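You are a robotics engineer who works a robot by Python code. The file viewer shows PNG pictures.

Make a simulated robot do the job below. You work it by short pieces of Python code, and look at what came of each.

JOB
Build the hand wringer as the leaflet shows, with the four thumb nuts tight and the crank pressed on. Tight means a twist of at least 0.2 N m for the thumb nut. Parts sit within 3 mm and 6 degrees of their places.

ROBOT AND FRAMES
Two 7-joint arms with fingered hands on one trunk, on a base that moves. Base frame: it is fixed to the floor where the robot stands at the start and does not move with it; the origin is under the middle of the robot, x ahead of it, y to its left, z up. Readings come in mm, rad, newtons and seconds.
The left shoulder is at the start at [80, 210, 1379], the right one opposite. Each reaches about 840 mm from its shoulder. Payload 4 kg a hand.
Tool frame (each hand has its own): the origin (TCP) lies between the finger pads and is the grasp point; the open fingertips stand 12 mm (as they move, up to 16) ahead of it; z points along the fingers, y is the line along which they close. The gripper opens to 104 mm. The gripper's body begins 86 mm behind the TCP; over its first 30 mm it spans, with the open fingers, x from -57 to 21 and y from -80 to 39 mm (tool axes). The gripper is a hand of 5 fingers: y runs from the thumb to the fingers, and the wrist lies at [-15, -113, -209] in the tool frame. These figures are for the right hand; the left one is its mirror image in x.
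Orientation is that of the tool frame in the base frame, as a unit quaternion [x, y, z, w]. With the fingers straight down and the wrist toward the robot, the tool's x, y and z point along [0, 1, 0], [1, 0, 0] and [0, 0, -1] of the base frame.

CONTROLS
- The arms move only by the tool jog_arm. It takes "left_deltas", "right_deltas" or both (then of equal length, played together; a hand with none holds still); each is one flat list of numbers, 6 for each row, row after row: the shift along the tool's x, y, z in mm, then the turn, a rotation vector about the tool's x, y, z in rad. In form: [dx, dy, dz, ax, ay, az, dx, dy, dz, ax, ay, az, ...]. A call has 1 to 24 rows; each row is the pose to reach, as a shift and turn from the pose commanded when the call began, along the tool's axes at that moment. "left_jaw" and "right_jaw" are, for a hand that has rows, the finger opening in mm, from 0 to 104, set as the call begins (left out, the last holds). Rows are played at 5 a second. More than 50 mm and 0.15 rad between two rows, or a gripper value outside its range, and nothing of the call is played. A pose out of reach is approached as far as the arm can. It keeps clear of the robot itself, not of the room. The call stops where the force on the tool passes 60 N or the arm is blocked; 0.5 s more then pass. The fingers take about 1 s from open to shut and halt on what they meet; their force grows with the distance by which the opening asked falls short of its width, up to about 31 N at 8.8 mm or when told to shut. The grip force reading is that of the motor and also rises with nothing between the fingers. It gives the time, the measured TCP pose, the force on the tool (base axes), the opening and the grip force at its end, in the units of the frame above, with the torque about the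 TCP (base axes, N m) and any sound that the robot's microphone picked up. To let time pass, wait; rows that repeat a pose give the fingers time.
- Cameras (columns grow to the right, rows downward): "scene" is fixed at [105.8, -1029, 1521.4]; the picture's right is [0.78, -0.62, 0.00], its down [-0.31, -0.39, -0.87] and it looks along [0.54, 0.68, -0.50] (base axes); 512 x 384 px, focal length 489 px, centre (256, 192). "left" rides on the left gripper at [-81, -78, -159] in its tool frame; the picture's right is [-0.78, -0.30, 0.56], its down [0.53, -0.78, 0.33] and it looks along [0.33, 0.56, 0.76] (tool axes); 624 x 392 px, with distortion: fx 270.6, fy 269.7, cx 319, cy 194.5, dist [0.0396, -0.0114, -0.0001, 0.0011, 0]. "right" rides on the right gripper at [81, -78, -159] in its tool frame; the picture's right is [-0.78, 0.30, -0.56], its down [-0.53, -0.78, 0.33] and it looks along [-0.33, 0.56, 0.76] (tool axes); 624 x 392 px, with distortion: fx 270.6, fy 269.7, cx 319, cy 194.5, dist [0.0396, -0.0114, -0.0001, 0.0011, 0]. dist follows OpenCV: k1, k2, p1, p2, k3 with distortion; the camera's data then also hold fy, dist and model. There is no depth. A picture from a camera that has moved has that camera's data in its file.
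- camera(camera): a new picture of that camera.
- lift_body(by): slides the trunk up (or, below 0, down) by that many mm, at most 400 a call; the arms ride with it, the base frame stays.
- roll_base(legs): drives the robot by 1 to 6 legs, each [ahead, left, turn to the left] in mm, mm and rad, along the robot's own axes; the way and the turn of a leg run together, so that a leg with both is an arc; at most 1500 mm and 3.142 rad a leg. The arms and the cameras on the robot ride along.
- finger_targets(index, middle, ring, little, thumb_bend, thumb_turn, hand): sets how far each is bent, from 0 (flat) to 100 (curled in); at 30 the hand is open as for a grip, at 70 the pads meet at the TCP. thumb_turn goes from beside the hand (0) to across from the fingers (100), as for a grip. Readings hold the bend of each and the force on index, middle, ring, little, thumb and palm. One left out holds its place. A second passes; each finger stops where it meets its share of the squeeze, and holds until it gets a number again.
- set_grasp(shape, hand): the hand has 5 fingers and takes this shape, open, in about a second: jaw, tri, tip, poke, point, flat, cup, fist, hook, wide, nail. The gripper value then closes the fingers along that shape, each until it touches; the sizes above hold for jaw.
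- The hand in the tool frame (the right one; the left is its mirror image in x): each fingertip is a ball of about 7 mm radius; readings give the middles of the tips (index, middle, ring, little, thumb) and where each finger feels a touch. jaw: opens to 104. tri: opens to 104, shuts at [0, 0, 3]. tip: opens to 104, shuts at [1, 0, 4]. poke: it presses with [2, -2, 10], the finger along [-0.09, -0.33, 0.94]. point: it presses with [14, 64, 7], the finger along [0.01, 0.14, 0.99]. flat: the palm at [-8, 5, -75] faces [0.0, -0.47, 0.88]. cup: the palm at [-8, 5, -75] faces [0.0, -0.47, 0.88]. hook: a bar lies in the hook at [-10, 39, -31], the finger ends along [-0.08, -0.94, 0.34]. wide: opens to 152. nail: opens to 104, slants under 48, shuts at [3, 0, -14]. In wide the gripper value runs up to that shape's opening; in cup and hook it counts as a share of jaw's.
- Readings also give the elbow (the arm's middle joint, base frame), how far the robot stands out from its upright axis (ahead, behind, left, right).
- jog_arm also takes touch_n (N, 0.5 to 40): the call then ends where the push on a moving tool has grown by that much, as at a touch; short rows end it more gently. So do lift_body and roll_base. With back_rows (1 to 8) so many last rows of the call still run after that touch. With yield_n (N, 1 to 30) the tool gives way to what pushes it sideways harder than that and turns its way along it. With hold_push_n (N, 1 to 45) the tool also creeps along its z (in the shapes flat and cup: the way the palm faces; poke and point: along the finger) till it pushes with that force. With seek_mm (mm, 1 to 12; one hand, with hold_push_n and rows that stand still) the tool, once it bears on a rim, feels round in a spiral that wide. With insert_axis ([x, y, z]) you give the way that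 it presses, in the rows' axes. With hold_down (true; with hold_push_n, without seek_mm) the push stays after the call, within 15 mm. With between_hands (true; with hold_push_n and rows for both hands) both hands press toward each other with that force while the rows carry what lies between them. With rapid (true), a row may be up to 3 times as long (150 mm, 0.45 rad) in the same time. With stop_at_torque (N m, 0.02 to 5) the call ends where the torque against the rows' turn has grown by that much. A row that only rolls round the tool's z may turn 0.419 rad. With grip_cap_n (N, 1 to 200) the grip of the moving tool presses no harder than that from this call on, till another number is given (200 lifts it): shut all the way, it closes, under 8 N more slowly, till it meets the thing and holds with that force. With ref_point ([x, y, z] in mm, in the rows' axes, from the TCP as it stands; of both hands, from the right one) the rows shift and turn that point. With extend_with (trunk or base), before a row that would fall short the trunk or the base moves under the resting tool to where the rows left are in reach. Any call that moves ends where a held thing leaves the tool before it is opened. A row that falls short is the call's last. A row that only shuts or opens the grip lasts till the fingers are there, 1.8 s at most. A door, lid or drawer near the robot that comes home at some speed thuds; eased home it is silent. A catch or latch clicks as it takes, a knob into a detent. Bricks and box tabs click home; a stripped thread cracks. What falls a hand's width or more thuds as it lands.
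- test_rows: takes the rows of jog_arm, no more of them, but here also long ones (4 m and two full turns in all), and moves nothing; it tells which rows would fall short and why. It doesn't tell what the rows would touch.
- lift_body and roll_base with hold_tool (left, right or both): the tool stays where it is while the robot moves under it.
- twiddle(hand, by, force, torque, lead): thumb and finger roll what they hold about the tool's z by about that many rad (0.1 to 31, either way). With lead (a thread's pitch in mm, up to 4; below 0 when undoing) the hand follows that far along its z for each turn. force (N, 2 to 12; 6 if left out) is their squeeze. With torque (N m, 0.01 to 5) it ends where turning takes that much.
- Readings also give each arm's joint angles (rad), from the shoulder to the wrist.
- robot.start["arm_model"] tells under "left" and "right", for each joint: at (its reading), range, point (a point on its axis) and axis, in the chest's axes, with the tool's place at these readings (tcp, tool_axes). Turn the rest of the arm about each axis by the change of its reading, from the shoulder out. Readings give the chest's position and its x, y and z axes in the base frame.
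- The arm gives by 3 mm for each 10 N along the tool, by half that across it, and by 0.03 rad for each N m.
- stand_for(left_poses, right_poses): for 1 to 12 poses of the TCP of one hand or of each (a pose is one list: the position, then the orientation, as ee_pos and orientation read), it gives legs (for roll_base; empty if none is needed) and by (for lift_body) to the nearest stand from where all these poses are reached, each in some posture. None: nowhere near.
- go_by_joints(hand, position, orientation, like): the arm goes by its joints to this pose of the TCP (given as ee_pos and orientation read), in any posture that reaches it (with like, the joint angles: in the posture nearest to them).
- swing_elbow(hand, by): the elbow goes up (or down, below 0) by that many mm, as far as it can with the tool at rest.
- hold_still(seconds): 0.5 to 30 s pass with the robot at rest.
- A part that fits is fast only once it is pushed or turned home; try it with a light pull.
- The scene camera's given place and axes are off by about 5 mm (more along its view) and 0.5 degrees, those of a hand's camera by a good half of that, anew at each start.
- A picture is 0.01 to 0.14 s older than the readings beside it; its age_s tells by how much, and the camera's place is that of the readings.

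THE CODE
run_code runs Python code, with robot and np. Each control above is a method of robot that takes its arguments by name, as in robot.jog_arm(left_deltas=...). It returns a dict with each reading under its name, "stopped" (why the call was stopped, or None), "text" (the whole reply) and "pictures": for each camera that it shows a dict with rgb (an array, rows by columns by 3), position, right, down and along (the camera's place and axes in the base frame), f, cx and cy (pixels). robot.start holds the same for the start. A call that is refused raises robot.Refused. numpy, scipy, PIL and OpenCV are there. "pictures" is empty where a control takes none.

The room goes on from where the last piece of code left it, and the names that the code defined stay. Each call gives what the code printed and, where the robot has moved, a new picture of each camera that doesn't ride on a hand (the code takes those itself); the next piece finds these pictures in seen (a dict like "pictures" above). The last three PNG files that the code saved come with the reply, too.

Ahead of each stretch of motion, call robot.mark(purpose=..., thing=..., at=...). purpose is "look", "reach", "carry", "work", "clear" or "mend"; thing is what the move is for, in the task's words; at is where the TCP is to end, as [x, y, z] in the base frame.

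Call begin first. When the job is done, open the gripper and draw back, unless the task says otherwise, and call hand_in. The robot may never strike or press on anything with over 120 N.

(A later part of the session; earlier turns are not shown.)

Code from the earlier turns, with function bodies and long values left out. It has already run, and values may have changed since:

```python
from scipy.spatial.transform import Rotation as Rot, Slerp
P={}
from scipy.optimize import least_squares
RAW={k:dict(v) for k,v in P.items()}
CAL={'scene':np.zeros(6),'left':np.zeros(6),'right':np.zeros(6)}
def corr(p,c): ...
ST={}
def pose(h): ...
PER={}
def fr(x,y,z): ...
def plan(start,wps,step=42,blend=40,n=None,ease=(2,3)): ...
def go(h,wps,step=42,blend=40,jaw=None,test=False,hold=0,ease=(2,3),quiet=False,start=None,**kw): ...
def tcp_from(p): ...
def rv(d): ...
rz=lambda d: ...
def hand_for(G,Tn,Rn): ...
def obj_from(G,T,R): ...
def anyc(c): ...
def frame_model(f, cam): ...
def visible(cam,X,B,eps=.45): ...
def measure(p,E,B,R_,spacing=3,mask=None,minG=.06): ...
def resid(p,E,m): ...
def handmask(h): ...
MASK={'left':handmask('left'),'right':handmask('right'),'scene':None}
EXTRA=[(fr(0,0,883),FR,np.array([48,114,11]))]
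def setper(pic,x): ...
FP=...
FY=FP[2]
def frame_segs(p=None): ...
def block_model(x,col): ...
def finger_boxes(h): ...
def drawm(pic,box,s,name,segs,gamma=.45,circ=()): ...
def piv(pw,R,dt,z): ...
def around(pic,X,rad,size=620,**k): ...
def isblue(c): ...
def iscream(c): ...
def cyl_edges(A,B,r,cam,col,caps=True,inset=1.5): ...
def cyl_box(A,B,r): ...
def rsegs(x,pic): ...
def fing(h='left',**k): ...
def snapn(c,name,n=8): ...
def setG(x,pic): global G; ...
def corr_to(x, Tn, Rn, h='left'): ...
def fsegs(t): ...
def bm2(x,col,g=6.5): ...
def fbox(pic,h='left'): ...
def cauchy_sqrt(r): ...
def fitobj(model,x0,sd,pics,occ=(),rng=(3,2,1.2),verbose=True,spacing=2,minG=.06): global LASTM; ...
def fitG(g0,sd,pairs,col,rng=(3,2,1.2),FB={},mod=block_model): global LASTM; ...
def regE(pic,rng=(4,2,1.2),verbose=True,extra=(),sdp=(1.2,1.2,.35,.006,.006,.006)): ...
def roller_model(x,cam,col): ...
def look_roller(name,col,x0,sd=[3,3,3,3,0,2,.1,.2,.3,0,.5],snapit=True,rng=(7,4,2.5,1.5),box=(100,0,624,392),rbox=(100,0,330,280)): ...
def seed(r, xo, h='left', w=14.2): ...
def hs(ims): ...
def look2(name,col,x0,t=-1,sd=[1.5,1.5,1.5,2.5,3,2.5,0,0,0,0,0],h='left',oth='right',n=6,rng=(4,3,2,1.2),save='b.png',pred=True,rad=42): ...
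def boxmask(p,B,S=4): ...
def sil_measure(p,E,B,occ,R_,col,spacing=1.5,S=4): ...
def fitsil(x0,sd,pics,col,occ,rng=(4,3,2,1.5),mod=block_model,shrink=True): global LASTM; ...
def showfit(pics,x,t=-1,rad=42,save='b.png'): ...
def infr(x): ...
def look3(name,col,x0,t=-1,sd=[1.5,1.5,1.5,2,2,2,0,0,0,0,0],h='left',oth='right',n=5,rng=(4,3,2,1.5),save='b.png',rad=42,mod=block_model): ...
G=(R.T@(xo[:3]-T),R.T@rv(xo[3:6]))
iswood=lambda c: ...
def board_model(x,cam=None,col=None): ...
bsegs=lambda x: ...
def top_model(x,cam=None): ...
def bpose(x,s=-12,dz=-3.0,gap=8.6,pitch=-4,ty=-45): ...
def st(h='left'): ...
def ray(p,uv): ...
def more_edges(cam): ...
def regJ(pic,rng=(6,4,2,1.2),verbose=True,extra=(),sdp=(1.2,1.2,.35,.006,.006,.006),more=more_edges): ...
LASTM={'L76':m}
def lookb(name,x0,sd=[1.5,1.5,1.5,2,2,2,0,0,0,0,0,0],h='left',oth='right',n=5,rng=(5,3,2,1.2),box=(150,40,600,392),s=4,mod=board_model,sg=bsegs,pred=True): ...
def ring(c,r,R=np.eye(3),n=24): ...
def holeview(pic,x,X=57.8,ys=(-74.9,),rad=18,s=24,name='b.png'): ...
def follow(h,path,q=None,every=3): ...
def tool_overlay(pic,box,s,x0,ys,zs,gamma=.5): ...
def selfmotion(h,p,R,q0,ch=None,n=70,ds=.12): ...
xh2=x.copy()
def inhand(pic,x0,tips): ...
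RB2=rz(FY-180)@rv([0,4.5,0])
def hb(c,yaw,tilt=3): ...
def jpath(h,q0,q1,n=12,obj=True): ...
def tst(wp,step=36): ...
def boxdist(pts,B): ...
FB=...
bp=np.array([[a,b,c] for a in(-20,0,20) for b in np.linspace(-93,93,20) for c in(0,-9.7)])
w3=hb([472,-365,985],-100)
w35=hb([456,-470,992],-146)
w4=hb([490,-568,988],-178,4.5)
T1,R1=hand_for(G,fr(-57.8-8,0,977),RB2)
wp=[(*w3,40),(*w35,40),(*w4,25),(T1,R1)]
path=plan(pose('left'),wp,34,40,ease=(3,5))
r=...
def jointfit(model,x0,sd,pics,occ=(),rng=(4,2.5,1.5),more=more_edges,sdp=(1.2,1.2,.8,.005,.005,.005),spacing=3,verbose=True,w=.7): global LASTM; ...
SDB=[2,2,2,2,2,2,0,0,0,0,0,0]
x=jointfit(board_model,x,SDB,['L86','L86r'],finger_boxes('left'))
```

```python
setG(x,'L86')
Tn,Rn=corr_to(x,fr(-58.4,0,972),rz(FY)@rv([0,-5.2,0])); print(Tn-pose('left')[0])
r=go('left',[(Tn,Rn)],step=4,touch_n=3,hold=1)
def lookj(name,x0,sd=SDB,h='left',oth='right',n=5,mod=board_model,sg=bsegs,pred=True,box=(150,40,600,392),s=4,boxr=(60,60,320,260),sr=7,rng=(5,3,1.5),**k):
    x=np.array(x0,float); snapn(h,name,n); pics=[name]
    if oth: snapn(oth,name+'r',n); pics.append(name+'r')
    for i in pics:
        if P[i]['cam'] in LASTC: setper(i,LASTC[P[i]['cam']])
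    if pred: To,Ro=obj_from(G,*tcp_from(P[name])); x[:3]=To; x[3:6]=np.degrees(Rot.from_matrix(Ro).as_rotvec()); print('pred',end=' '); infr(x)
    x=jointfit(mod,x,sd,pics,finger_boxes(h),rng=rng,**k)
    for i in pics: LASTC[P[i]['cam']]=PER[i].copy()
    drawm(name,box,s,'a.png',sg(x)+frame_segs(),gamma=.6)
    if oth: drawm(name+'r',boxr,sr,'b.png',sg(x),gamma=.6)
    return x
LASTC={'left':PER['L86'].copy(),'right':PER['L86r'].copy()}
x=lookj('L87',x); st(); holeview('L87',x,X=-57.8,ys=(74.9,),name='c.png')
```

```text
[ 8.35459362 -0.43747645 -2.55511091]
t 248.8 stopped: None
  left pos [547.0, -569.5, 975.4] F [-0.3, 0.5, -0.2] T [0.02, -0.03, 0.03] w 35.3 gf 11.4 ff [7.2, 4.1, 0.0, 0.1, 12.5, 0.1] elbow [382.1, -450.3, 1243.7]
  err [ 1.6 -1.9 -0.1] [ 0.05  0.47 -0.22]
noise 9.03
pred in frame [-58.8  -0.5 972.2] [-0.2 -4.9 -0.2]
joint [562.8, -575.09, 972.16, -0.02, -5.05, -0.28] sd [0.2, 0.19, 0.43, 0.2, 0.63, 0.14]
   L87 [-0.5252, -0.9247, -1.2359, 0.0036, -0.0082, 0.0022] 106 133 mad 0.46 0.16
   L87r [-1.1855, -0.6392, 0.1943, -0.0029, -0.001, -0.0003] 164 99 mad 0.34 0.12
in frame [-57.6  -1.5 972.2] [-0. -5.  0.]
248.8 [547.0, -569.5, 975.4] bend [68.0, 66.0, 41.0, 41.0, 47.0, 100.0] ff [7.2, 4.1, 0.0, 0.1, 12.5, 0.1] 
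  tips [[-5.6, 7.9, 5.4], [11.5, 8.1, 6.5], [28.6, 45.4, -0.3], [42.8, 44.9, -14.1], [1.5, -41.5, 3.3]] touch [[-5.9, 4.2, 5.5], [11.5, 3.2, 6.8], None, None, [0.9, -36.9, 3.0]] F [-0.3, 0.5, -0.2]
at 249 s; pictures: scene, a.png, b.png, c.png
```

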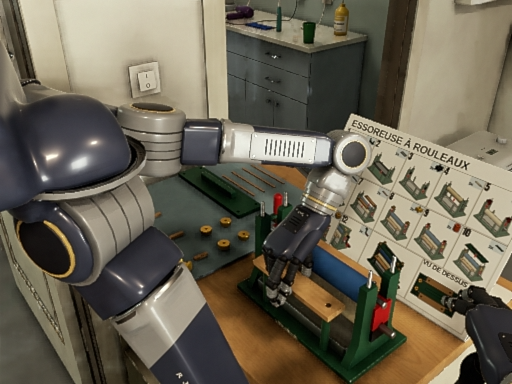

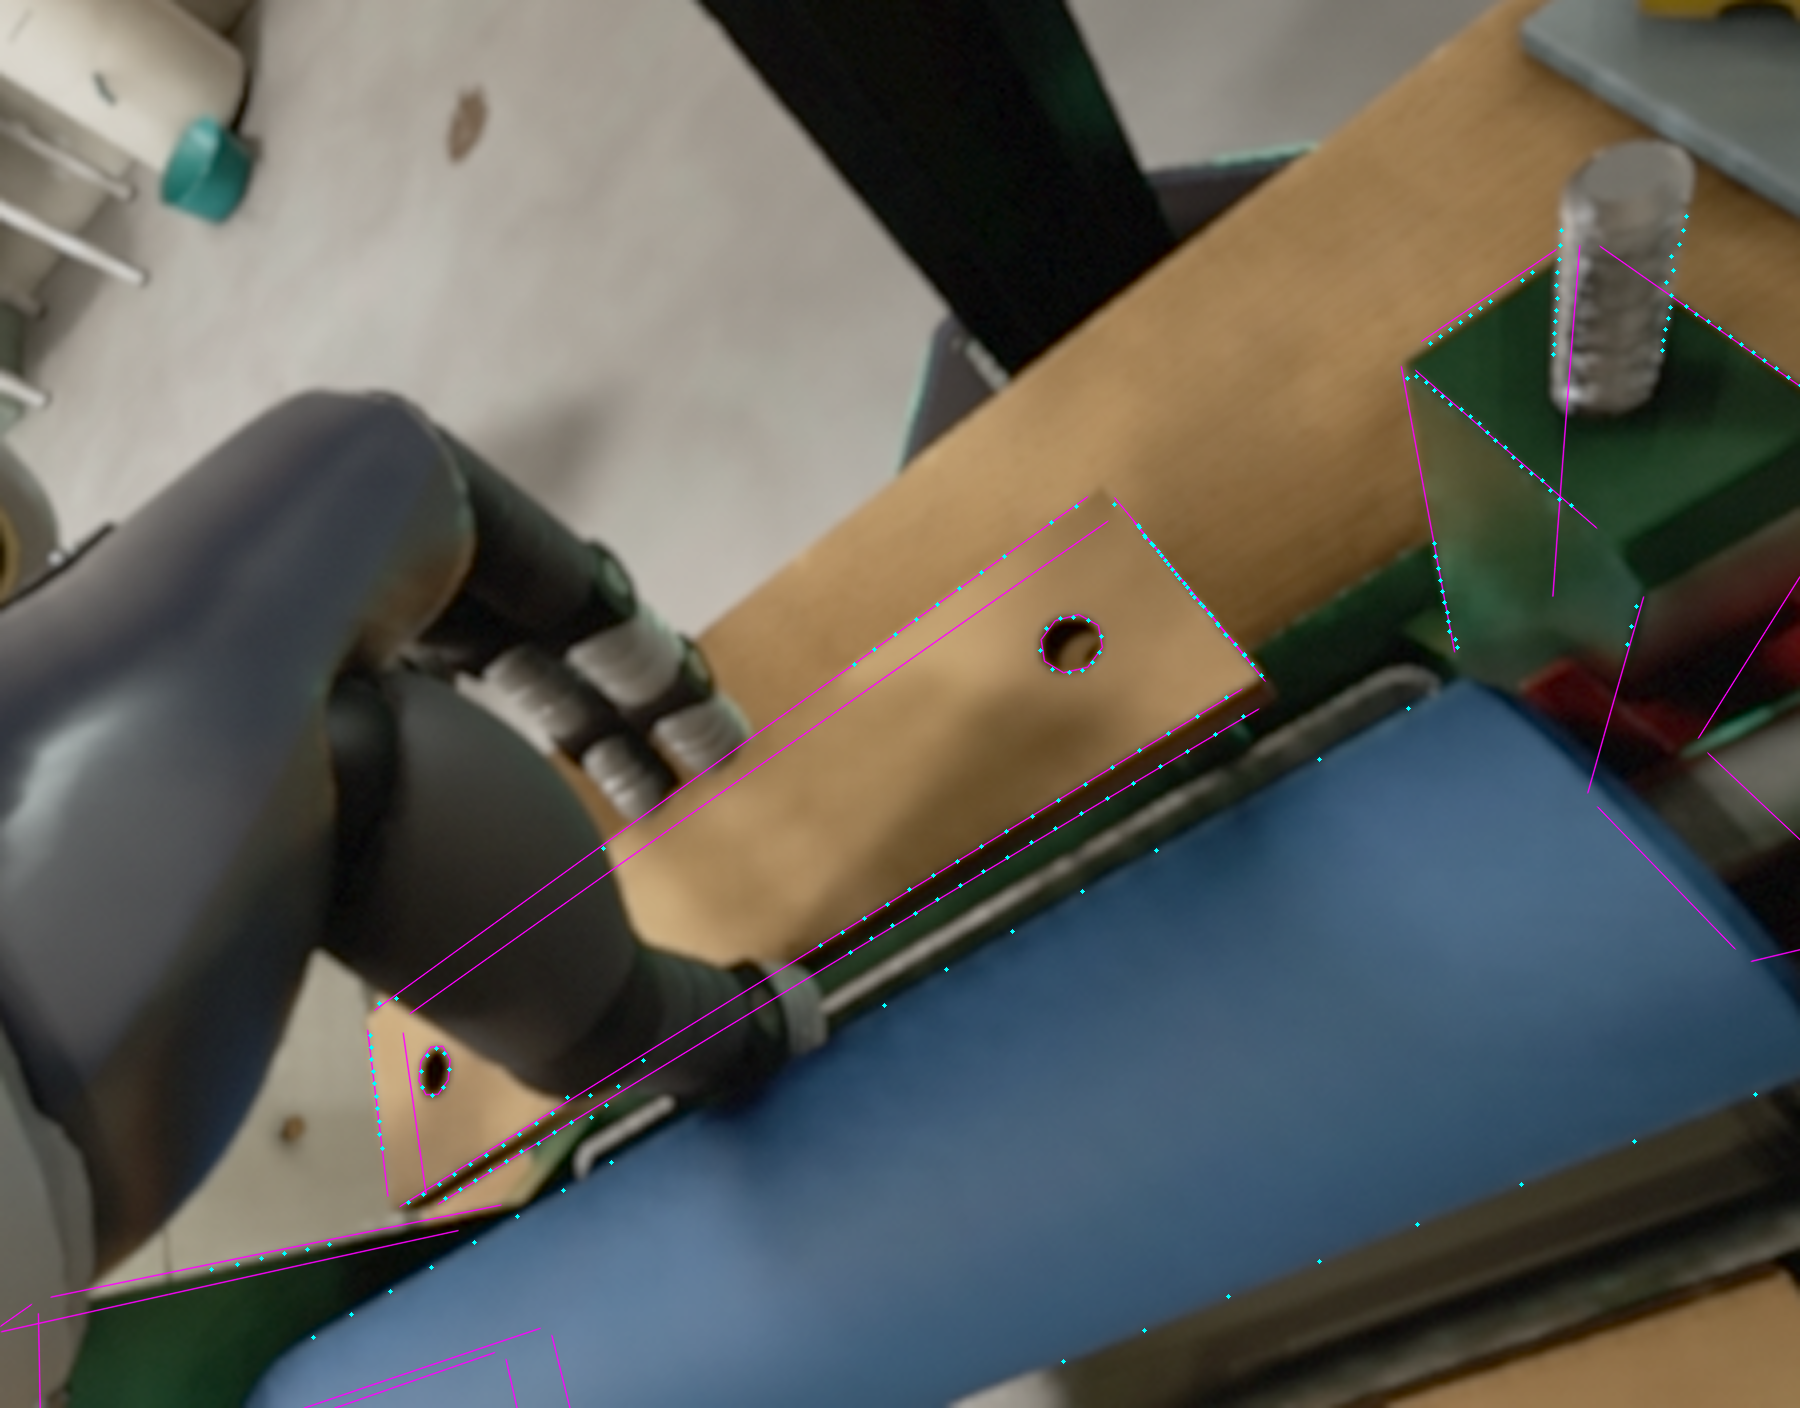

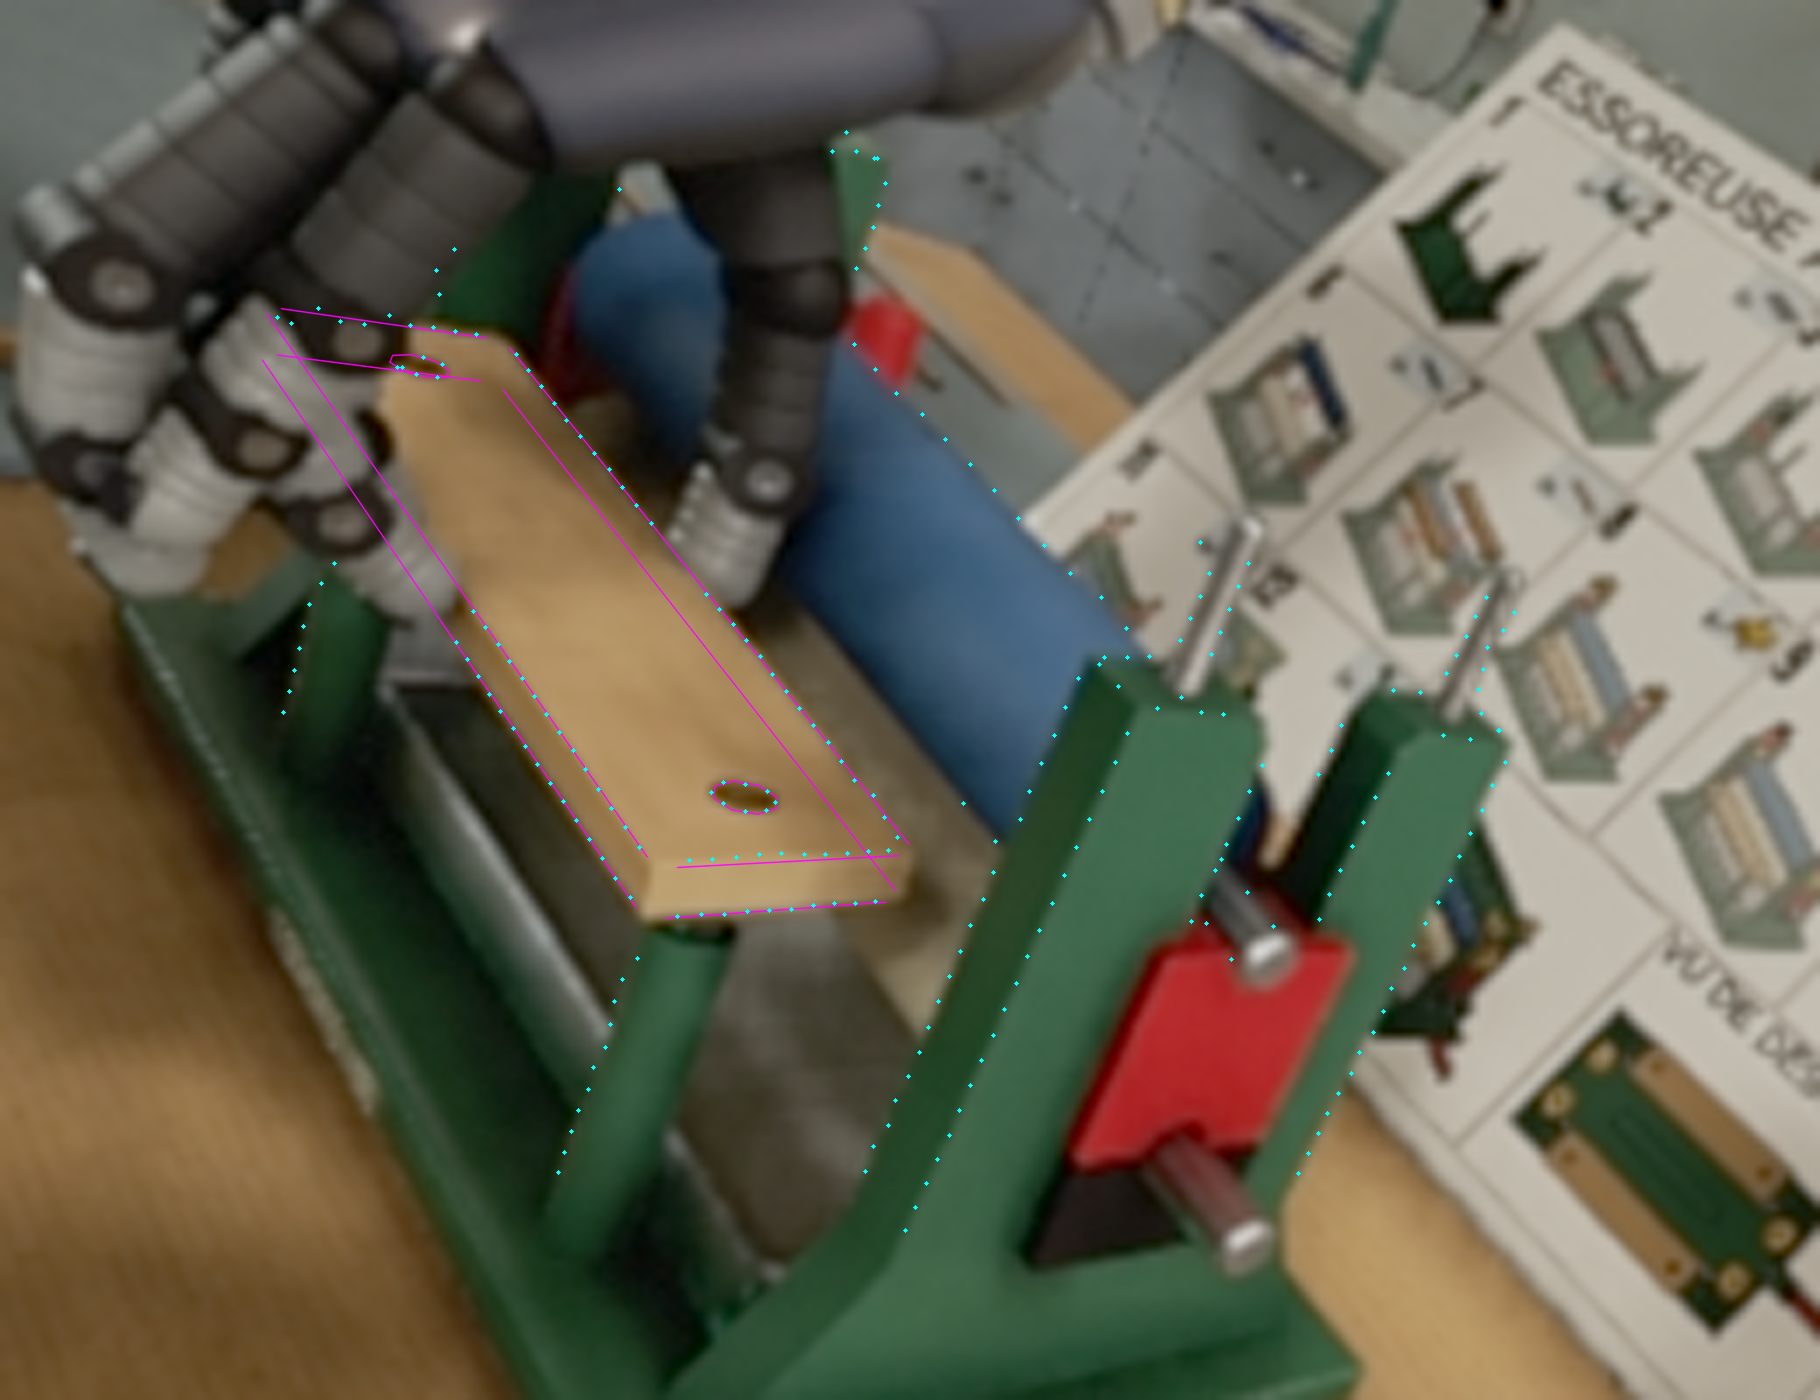

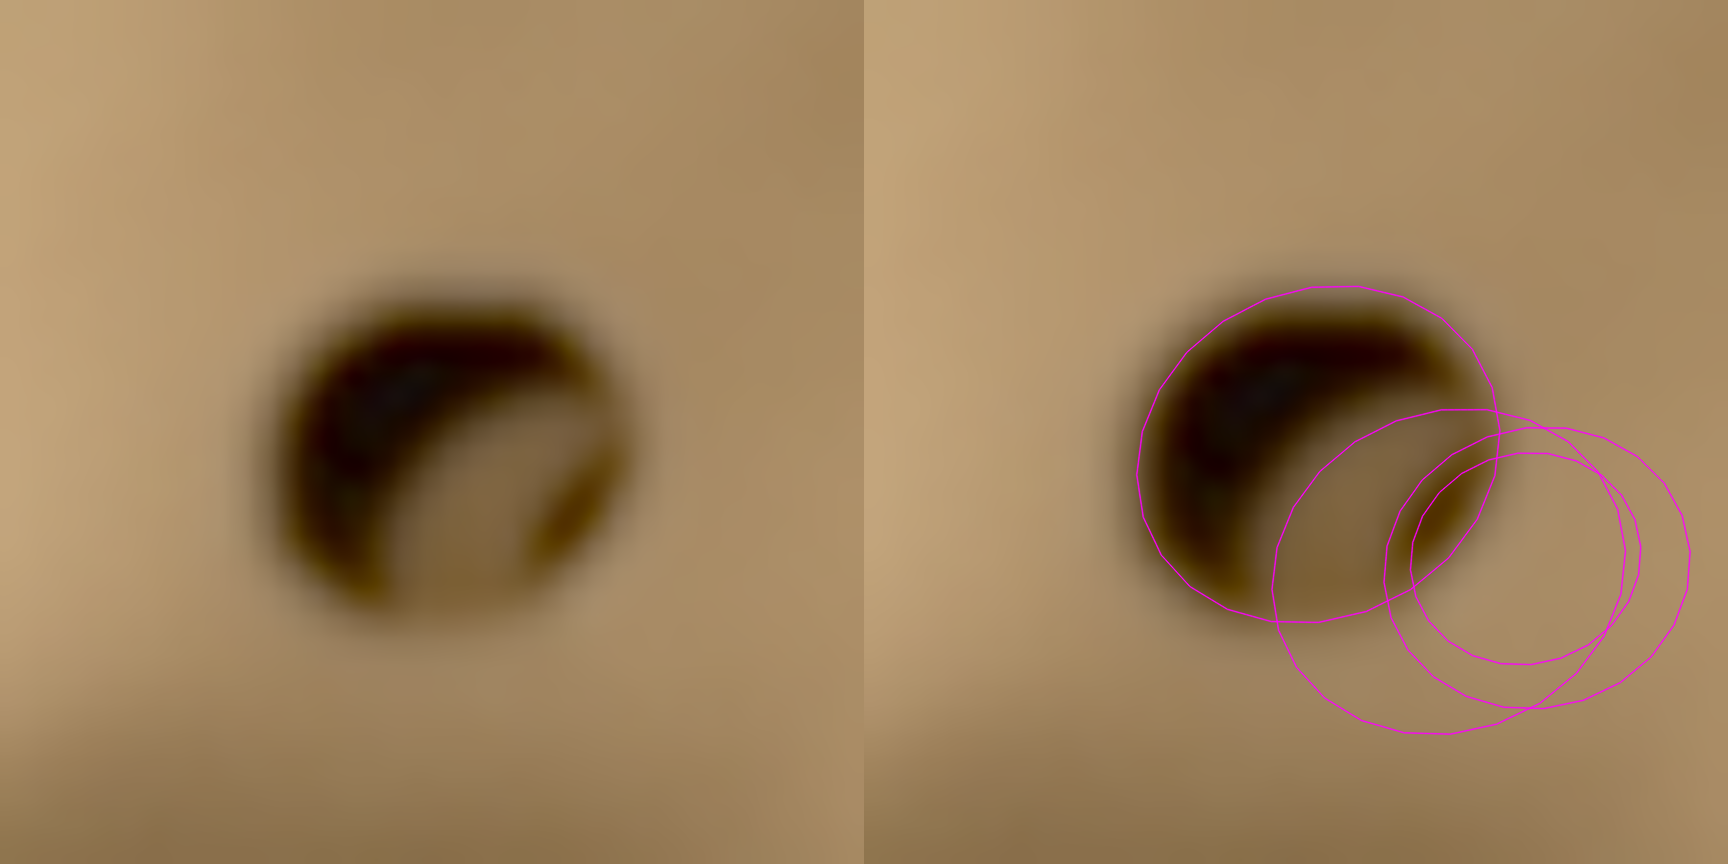

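```python
setG(x,'L87')
Tn,Rn=corr_to(x,fr(-58.4,0.1,969),rz(FY)@rv([0,-5.2,0])); print(Tn-pose('left')[0])
r=go('left',[(Tn,Rn,1.5),(Tn+[0,0,-12],Rn)],step=3.5,touch_n=3)
x=lookj('L88',x); st()
```

```text
[-0.75057802  1.59315704 -3.20038887]
t 250.7 stopped: None
  left pos [544.9, -567.1, 959.9] F [0.1, 0.4, -1.4] T [-0.02, -0.05, 0.08] w 36.4 gf 8.2 ff [2.0, 3.8, 0.0, 0.0, 10.7, 0.0] elbow [379.4, -453.7, 1241.7]
  err [-1.3  0.8 -0.3] [ 0.22 -0.42  0.05]
noise 5.92
noise 3.08
pred in frame [-58.3   0.3 957.6] [ 0.3 -5.5  0. ]
joint [561.5, -572.81, 956.06, 0.38, -7.48, -0.19] sd [0.2, 0.21, 0.46, 0.21, 0.65, 0.14]
   L88 [0.7985, -1.5736, -0.367, 0.0004, -0.0035, 0.0036] 113 115 mad 0.39 0.21
   L88r [-0.5743, 0.2092, 0.0297, -0.0007, -0.0021, 0.0025] 162 93 mad 0.37 0.16
in frame [-59.    0.8 956.1] [ 0.4 -7.5  0.1]
250.7 [544.9, -567.1, 959.9] bend [69.0, 66.0, 41.0, 41.0, 47.0, 100.0] ff [2.0, 3.8, 0.0, 0.0, 10.7, 0.0] 
  tips [[-5.7, 7.6, 4.4], [11.9, 6.7, 8.6], [28.6, 45.4, -0.3], [42.8, 44.9, -14.1], [1.9, -41.9, 2.8]] touch [[-6.8, 2.7, 6.0], [11.7, 2.0, 7.9], None, None, [1.9, -37.3, 2.7]] F [0.1, 0.4, -1.4]
at 251 s; pictures: scene, a.png, b.png
```

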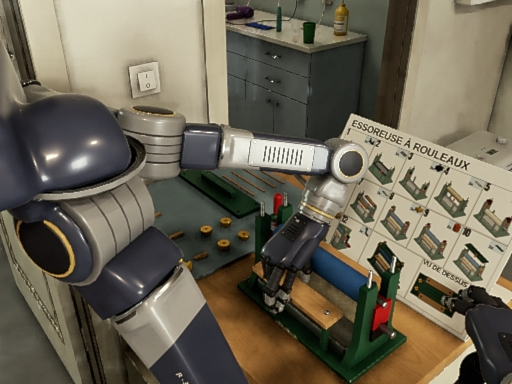

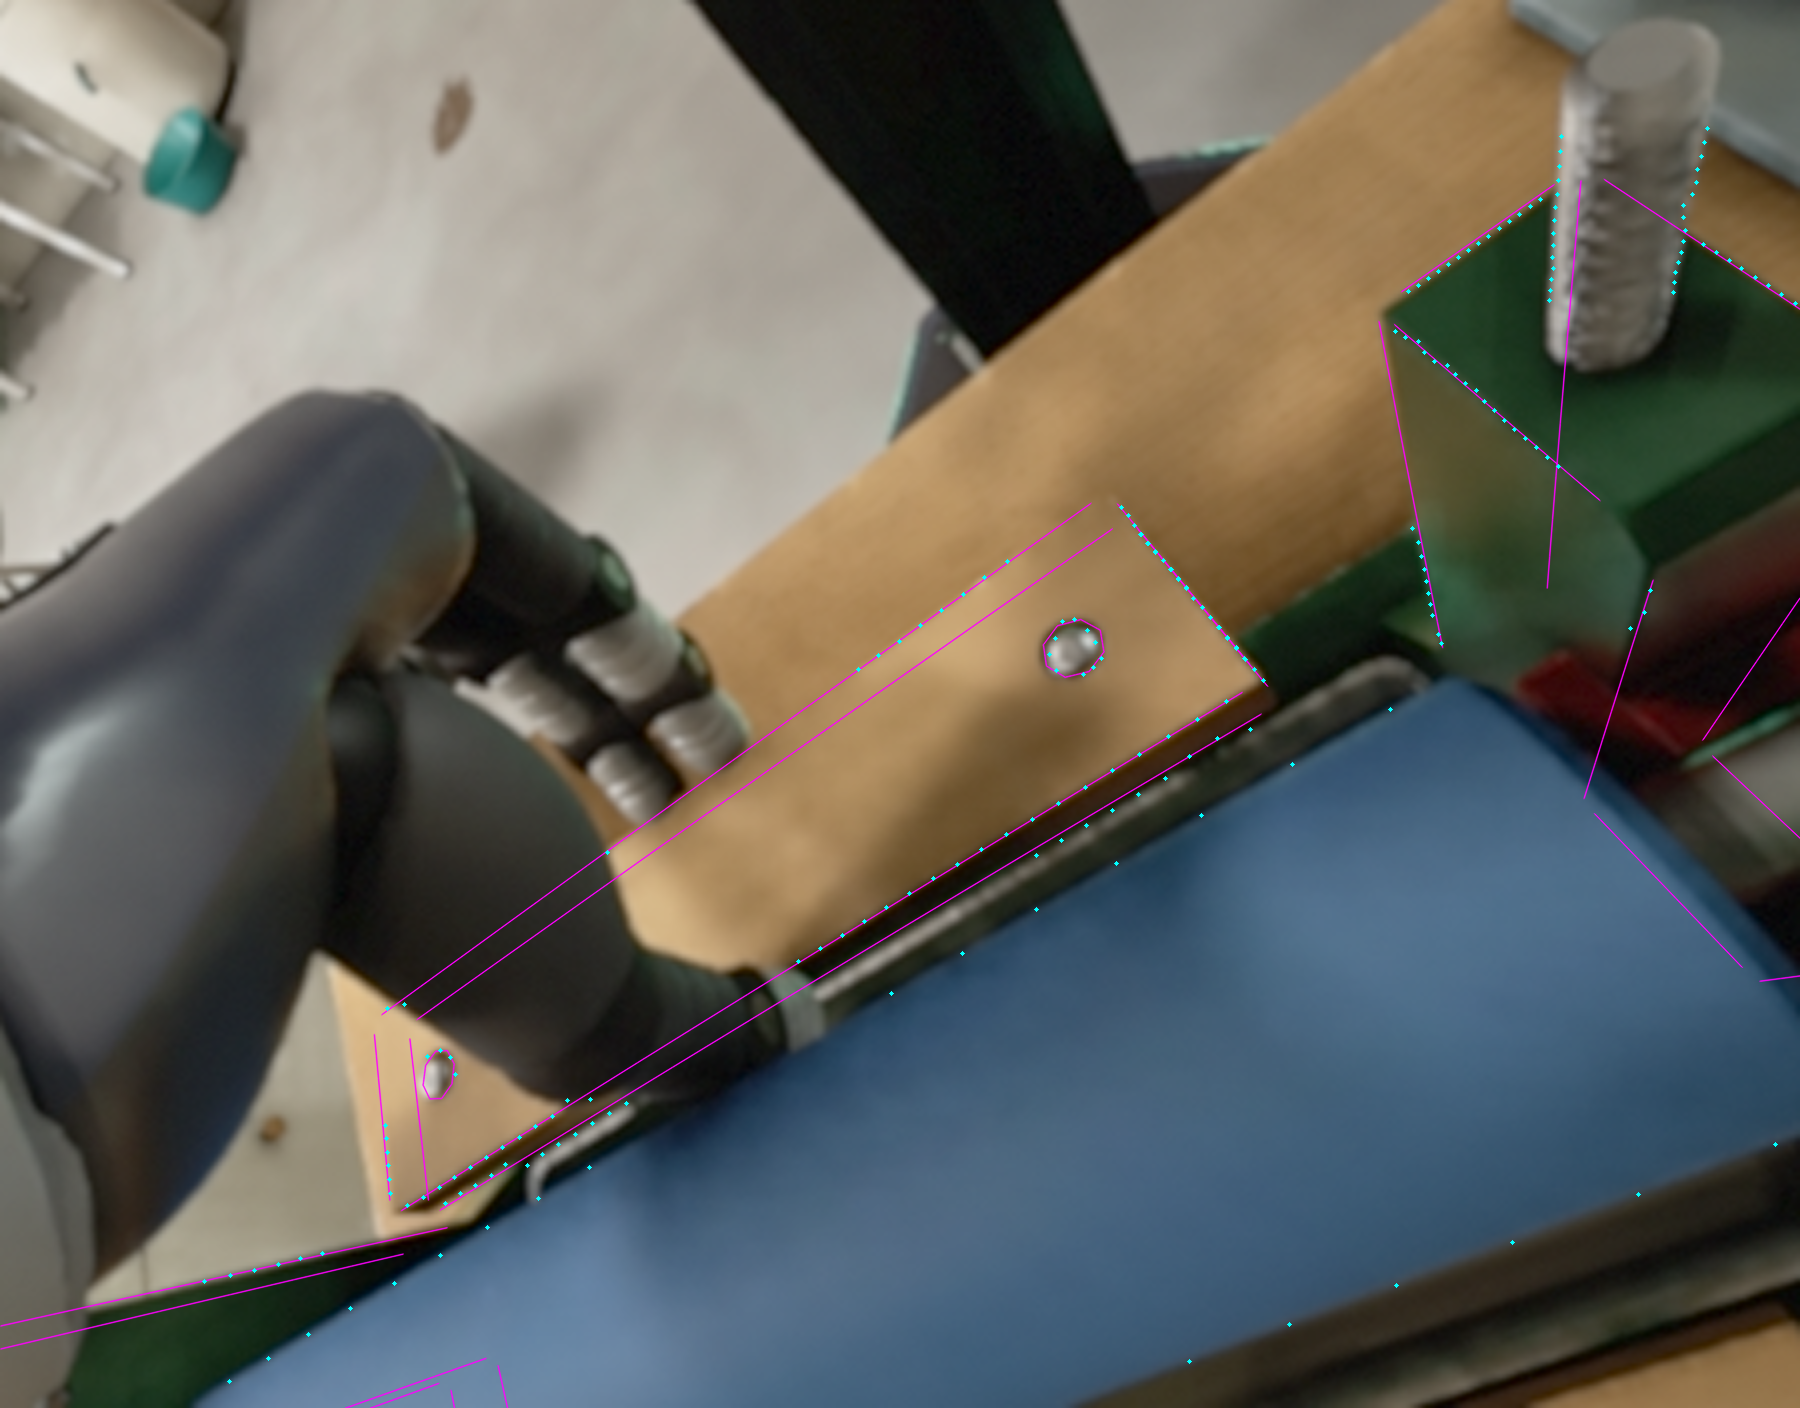

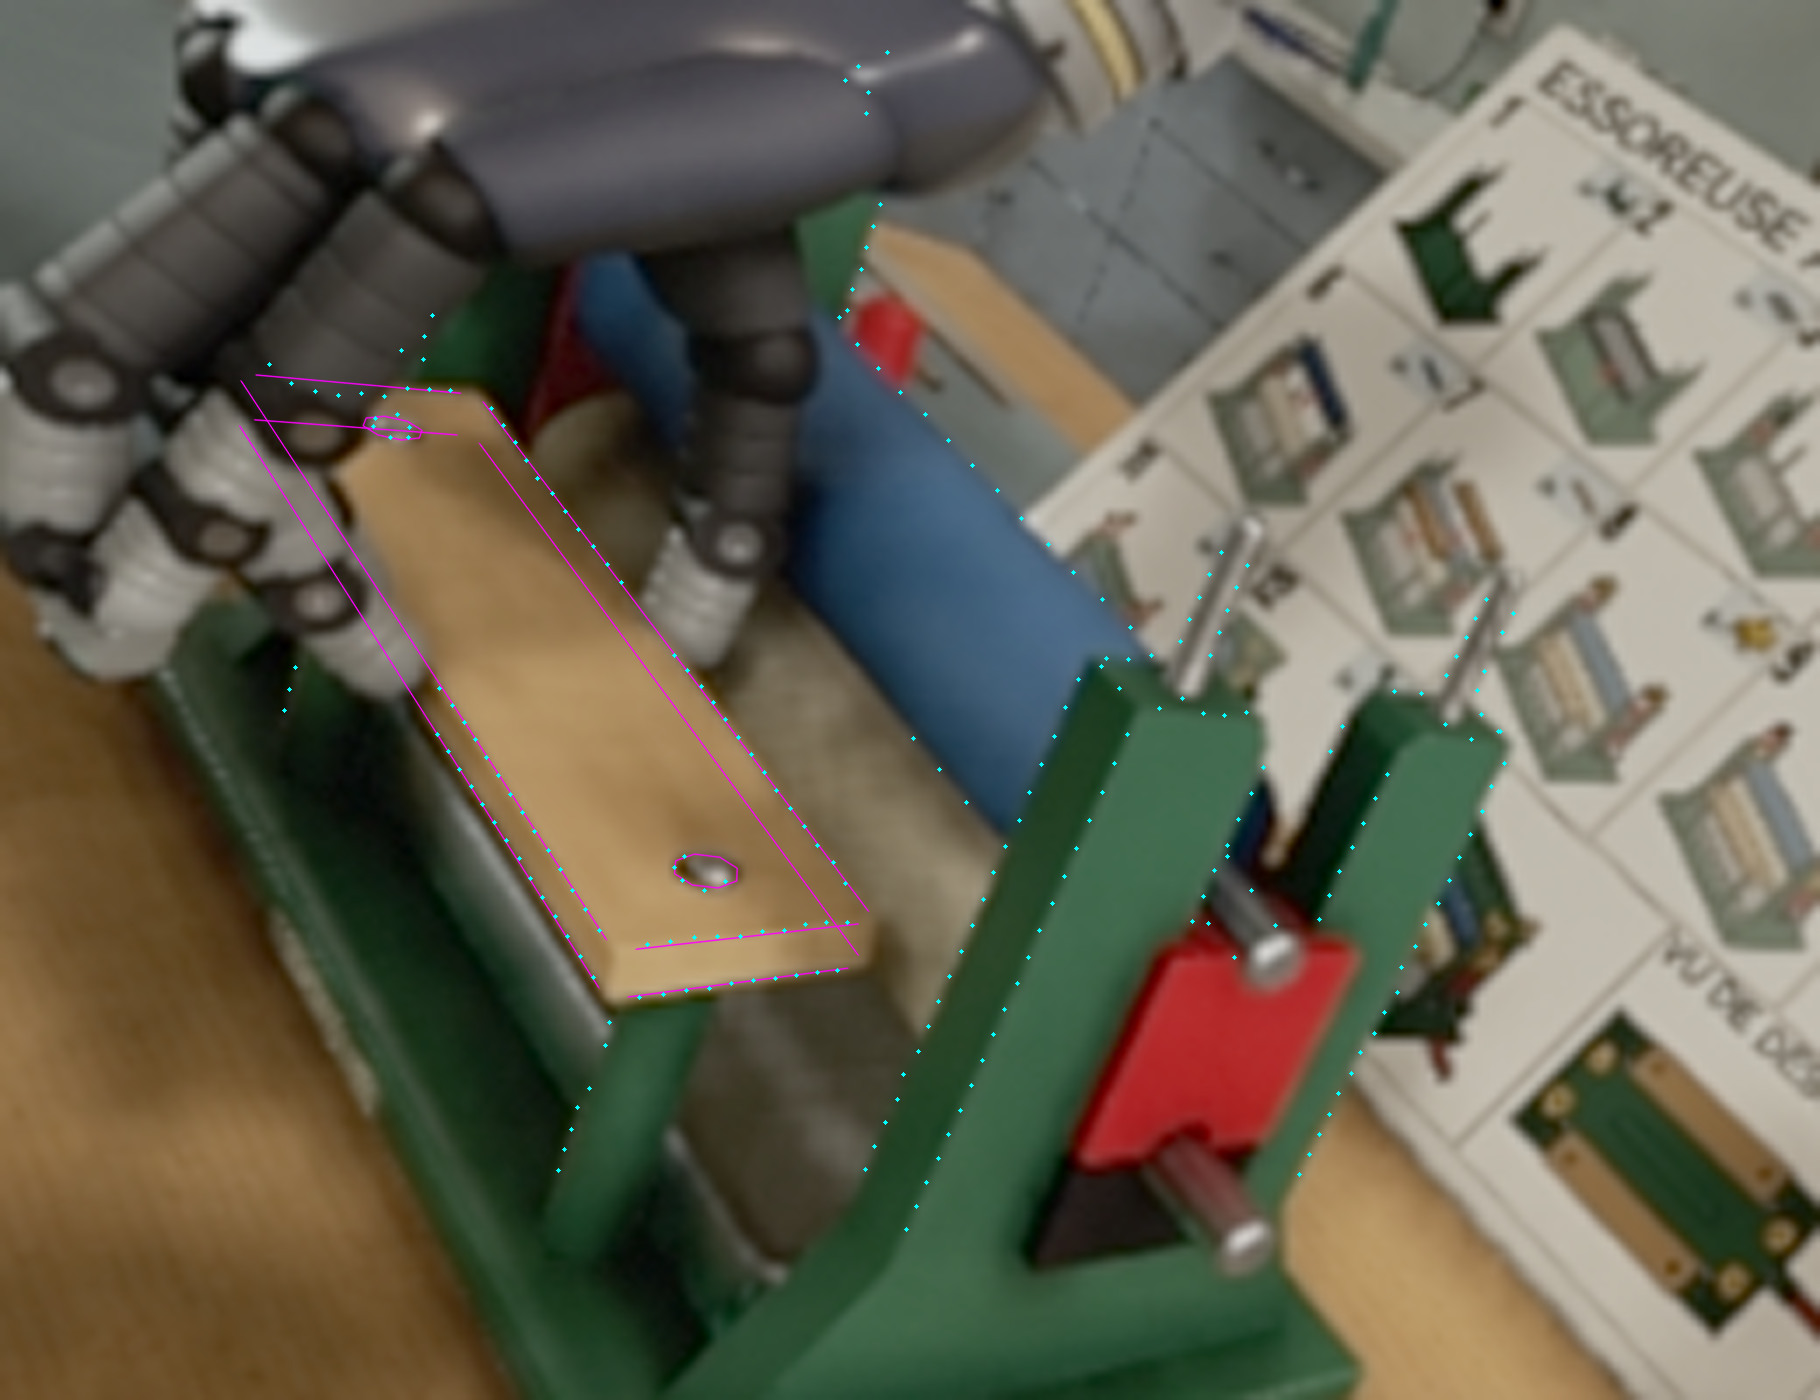

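```python
robot.mark(purpose='clear',thing='wooden board',at=(pose('left')[0]+[-60,0,40]).tolist())
r=fing(index=46,middle=46,thumb_bend=44)
x0=x.copy(); x0[2]=954; x0[4]=-3
x=lookj('L89',x0,pred=False,sd=[2,2,3,2,4,2,0,0,0,0,0,0]); st()
```

```text
t 252.0 None bend [47.0, 46.0, 41.0, 41.0, 42.0, 100.0] ff [0.0, 0.0, 0.0, 0.1, 3.8, 0.0] w 65.6 F [-3.02, 1.6, -0.59] 
  tips [[-6.0, 36.3, 5.3], [13.6, 34.8, 9.7], [28.6, 45.4, -0.3], [42.8, 44.9, -14.1], [2.4, -43.5, 3.4]] [None, None, None, None, [0.7, -55.6, -18.9]]
noise 4.56
joint [560.62, -573.45, 956.03, 0.21, -5.45, -0.3] sd [0.22, 0.26, 0.47, 0.22, 0.65, 0.14]
   L89 [1.0584, -2.4917, 0.4905, -0.0024, 0.0022, 0.0042] 112 119 mad 0.37 0.16
   L89r [-1.0175, -0.3409, -0.1552, -0.0018, 0.0014, 0.0013] 169 122 mad 0.36 0.21
in frame [-59.8   0.1 956. ] [ 0.2 -5.4  0. ]
252.0 [545.3, -567.3, 959.8] bend [47.0, 46.0, 41.0, 41.0, 42.0, 100.0] ff [0.0, 0.0, 0.0, 0.1, 3.8, 0.0] 
  tips [[-6.0, 36.3, 5.3], [13.6, 34.8, 9.7], [28.6, 45.4, -0.3], [42.8, 44.9, -14.1], [2.4, -43.5, 3.4]] touch [None, None, None, None, [0.7, -55.6, -18.9]] F [-1.6, 1.7, 0.4]
at 252 s; pictures: scene, a.png, b.png
```

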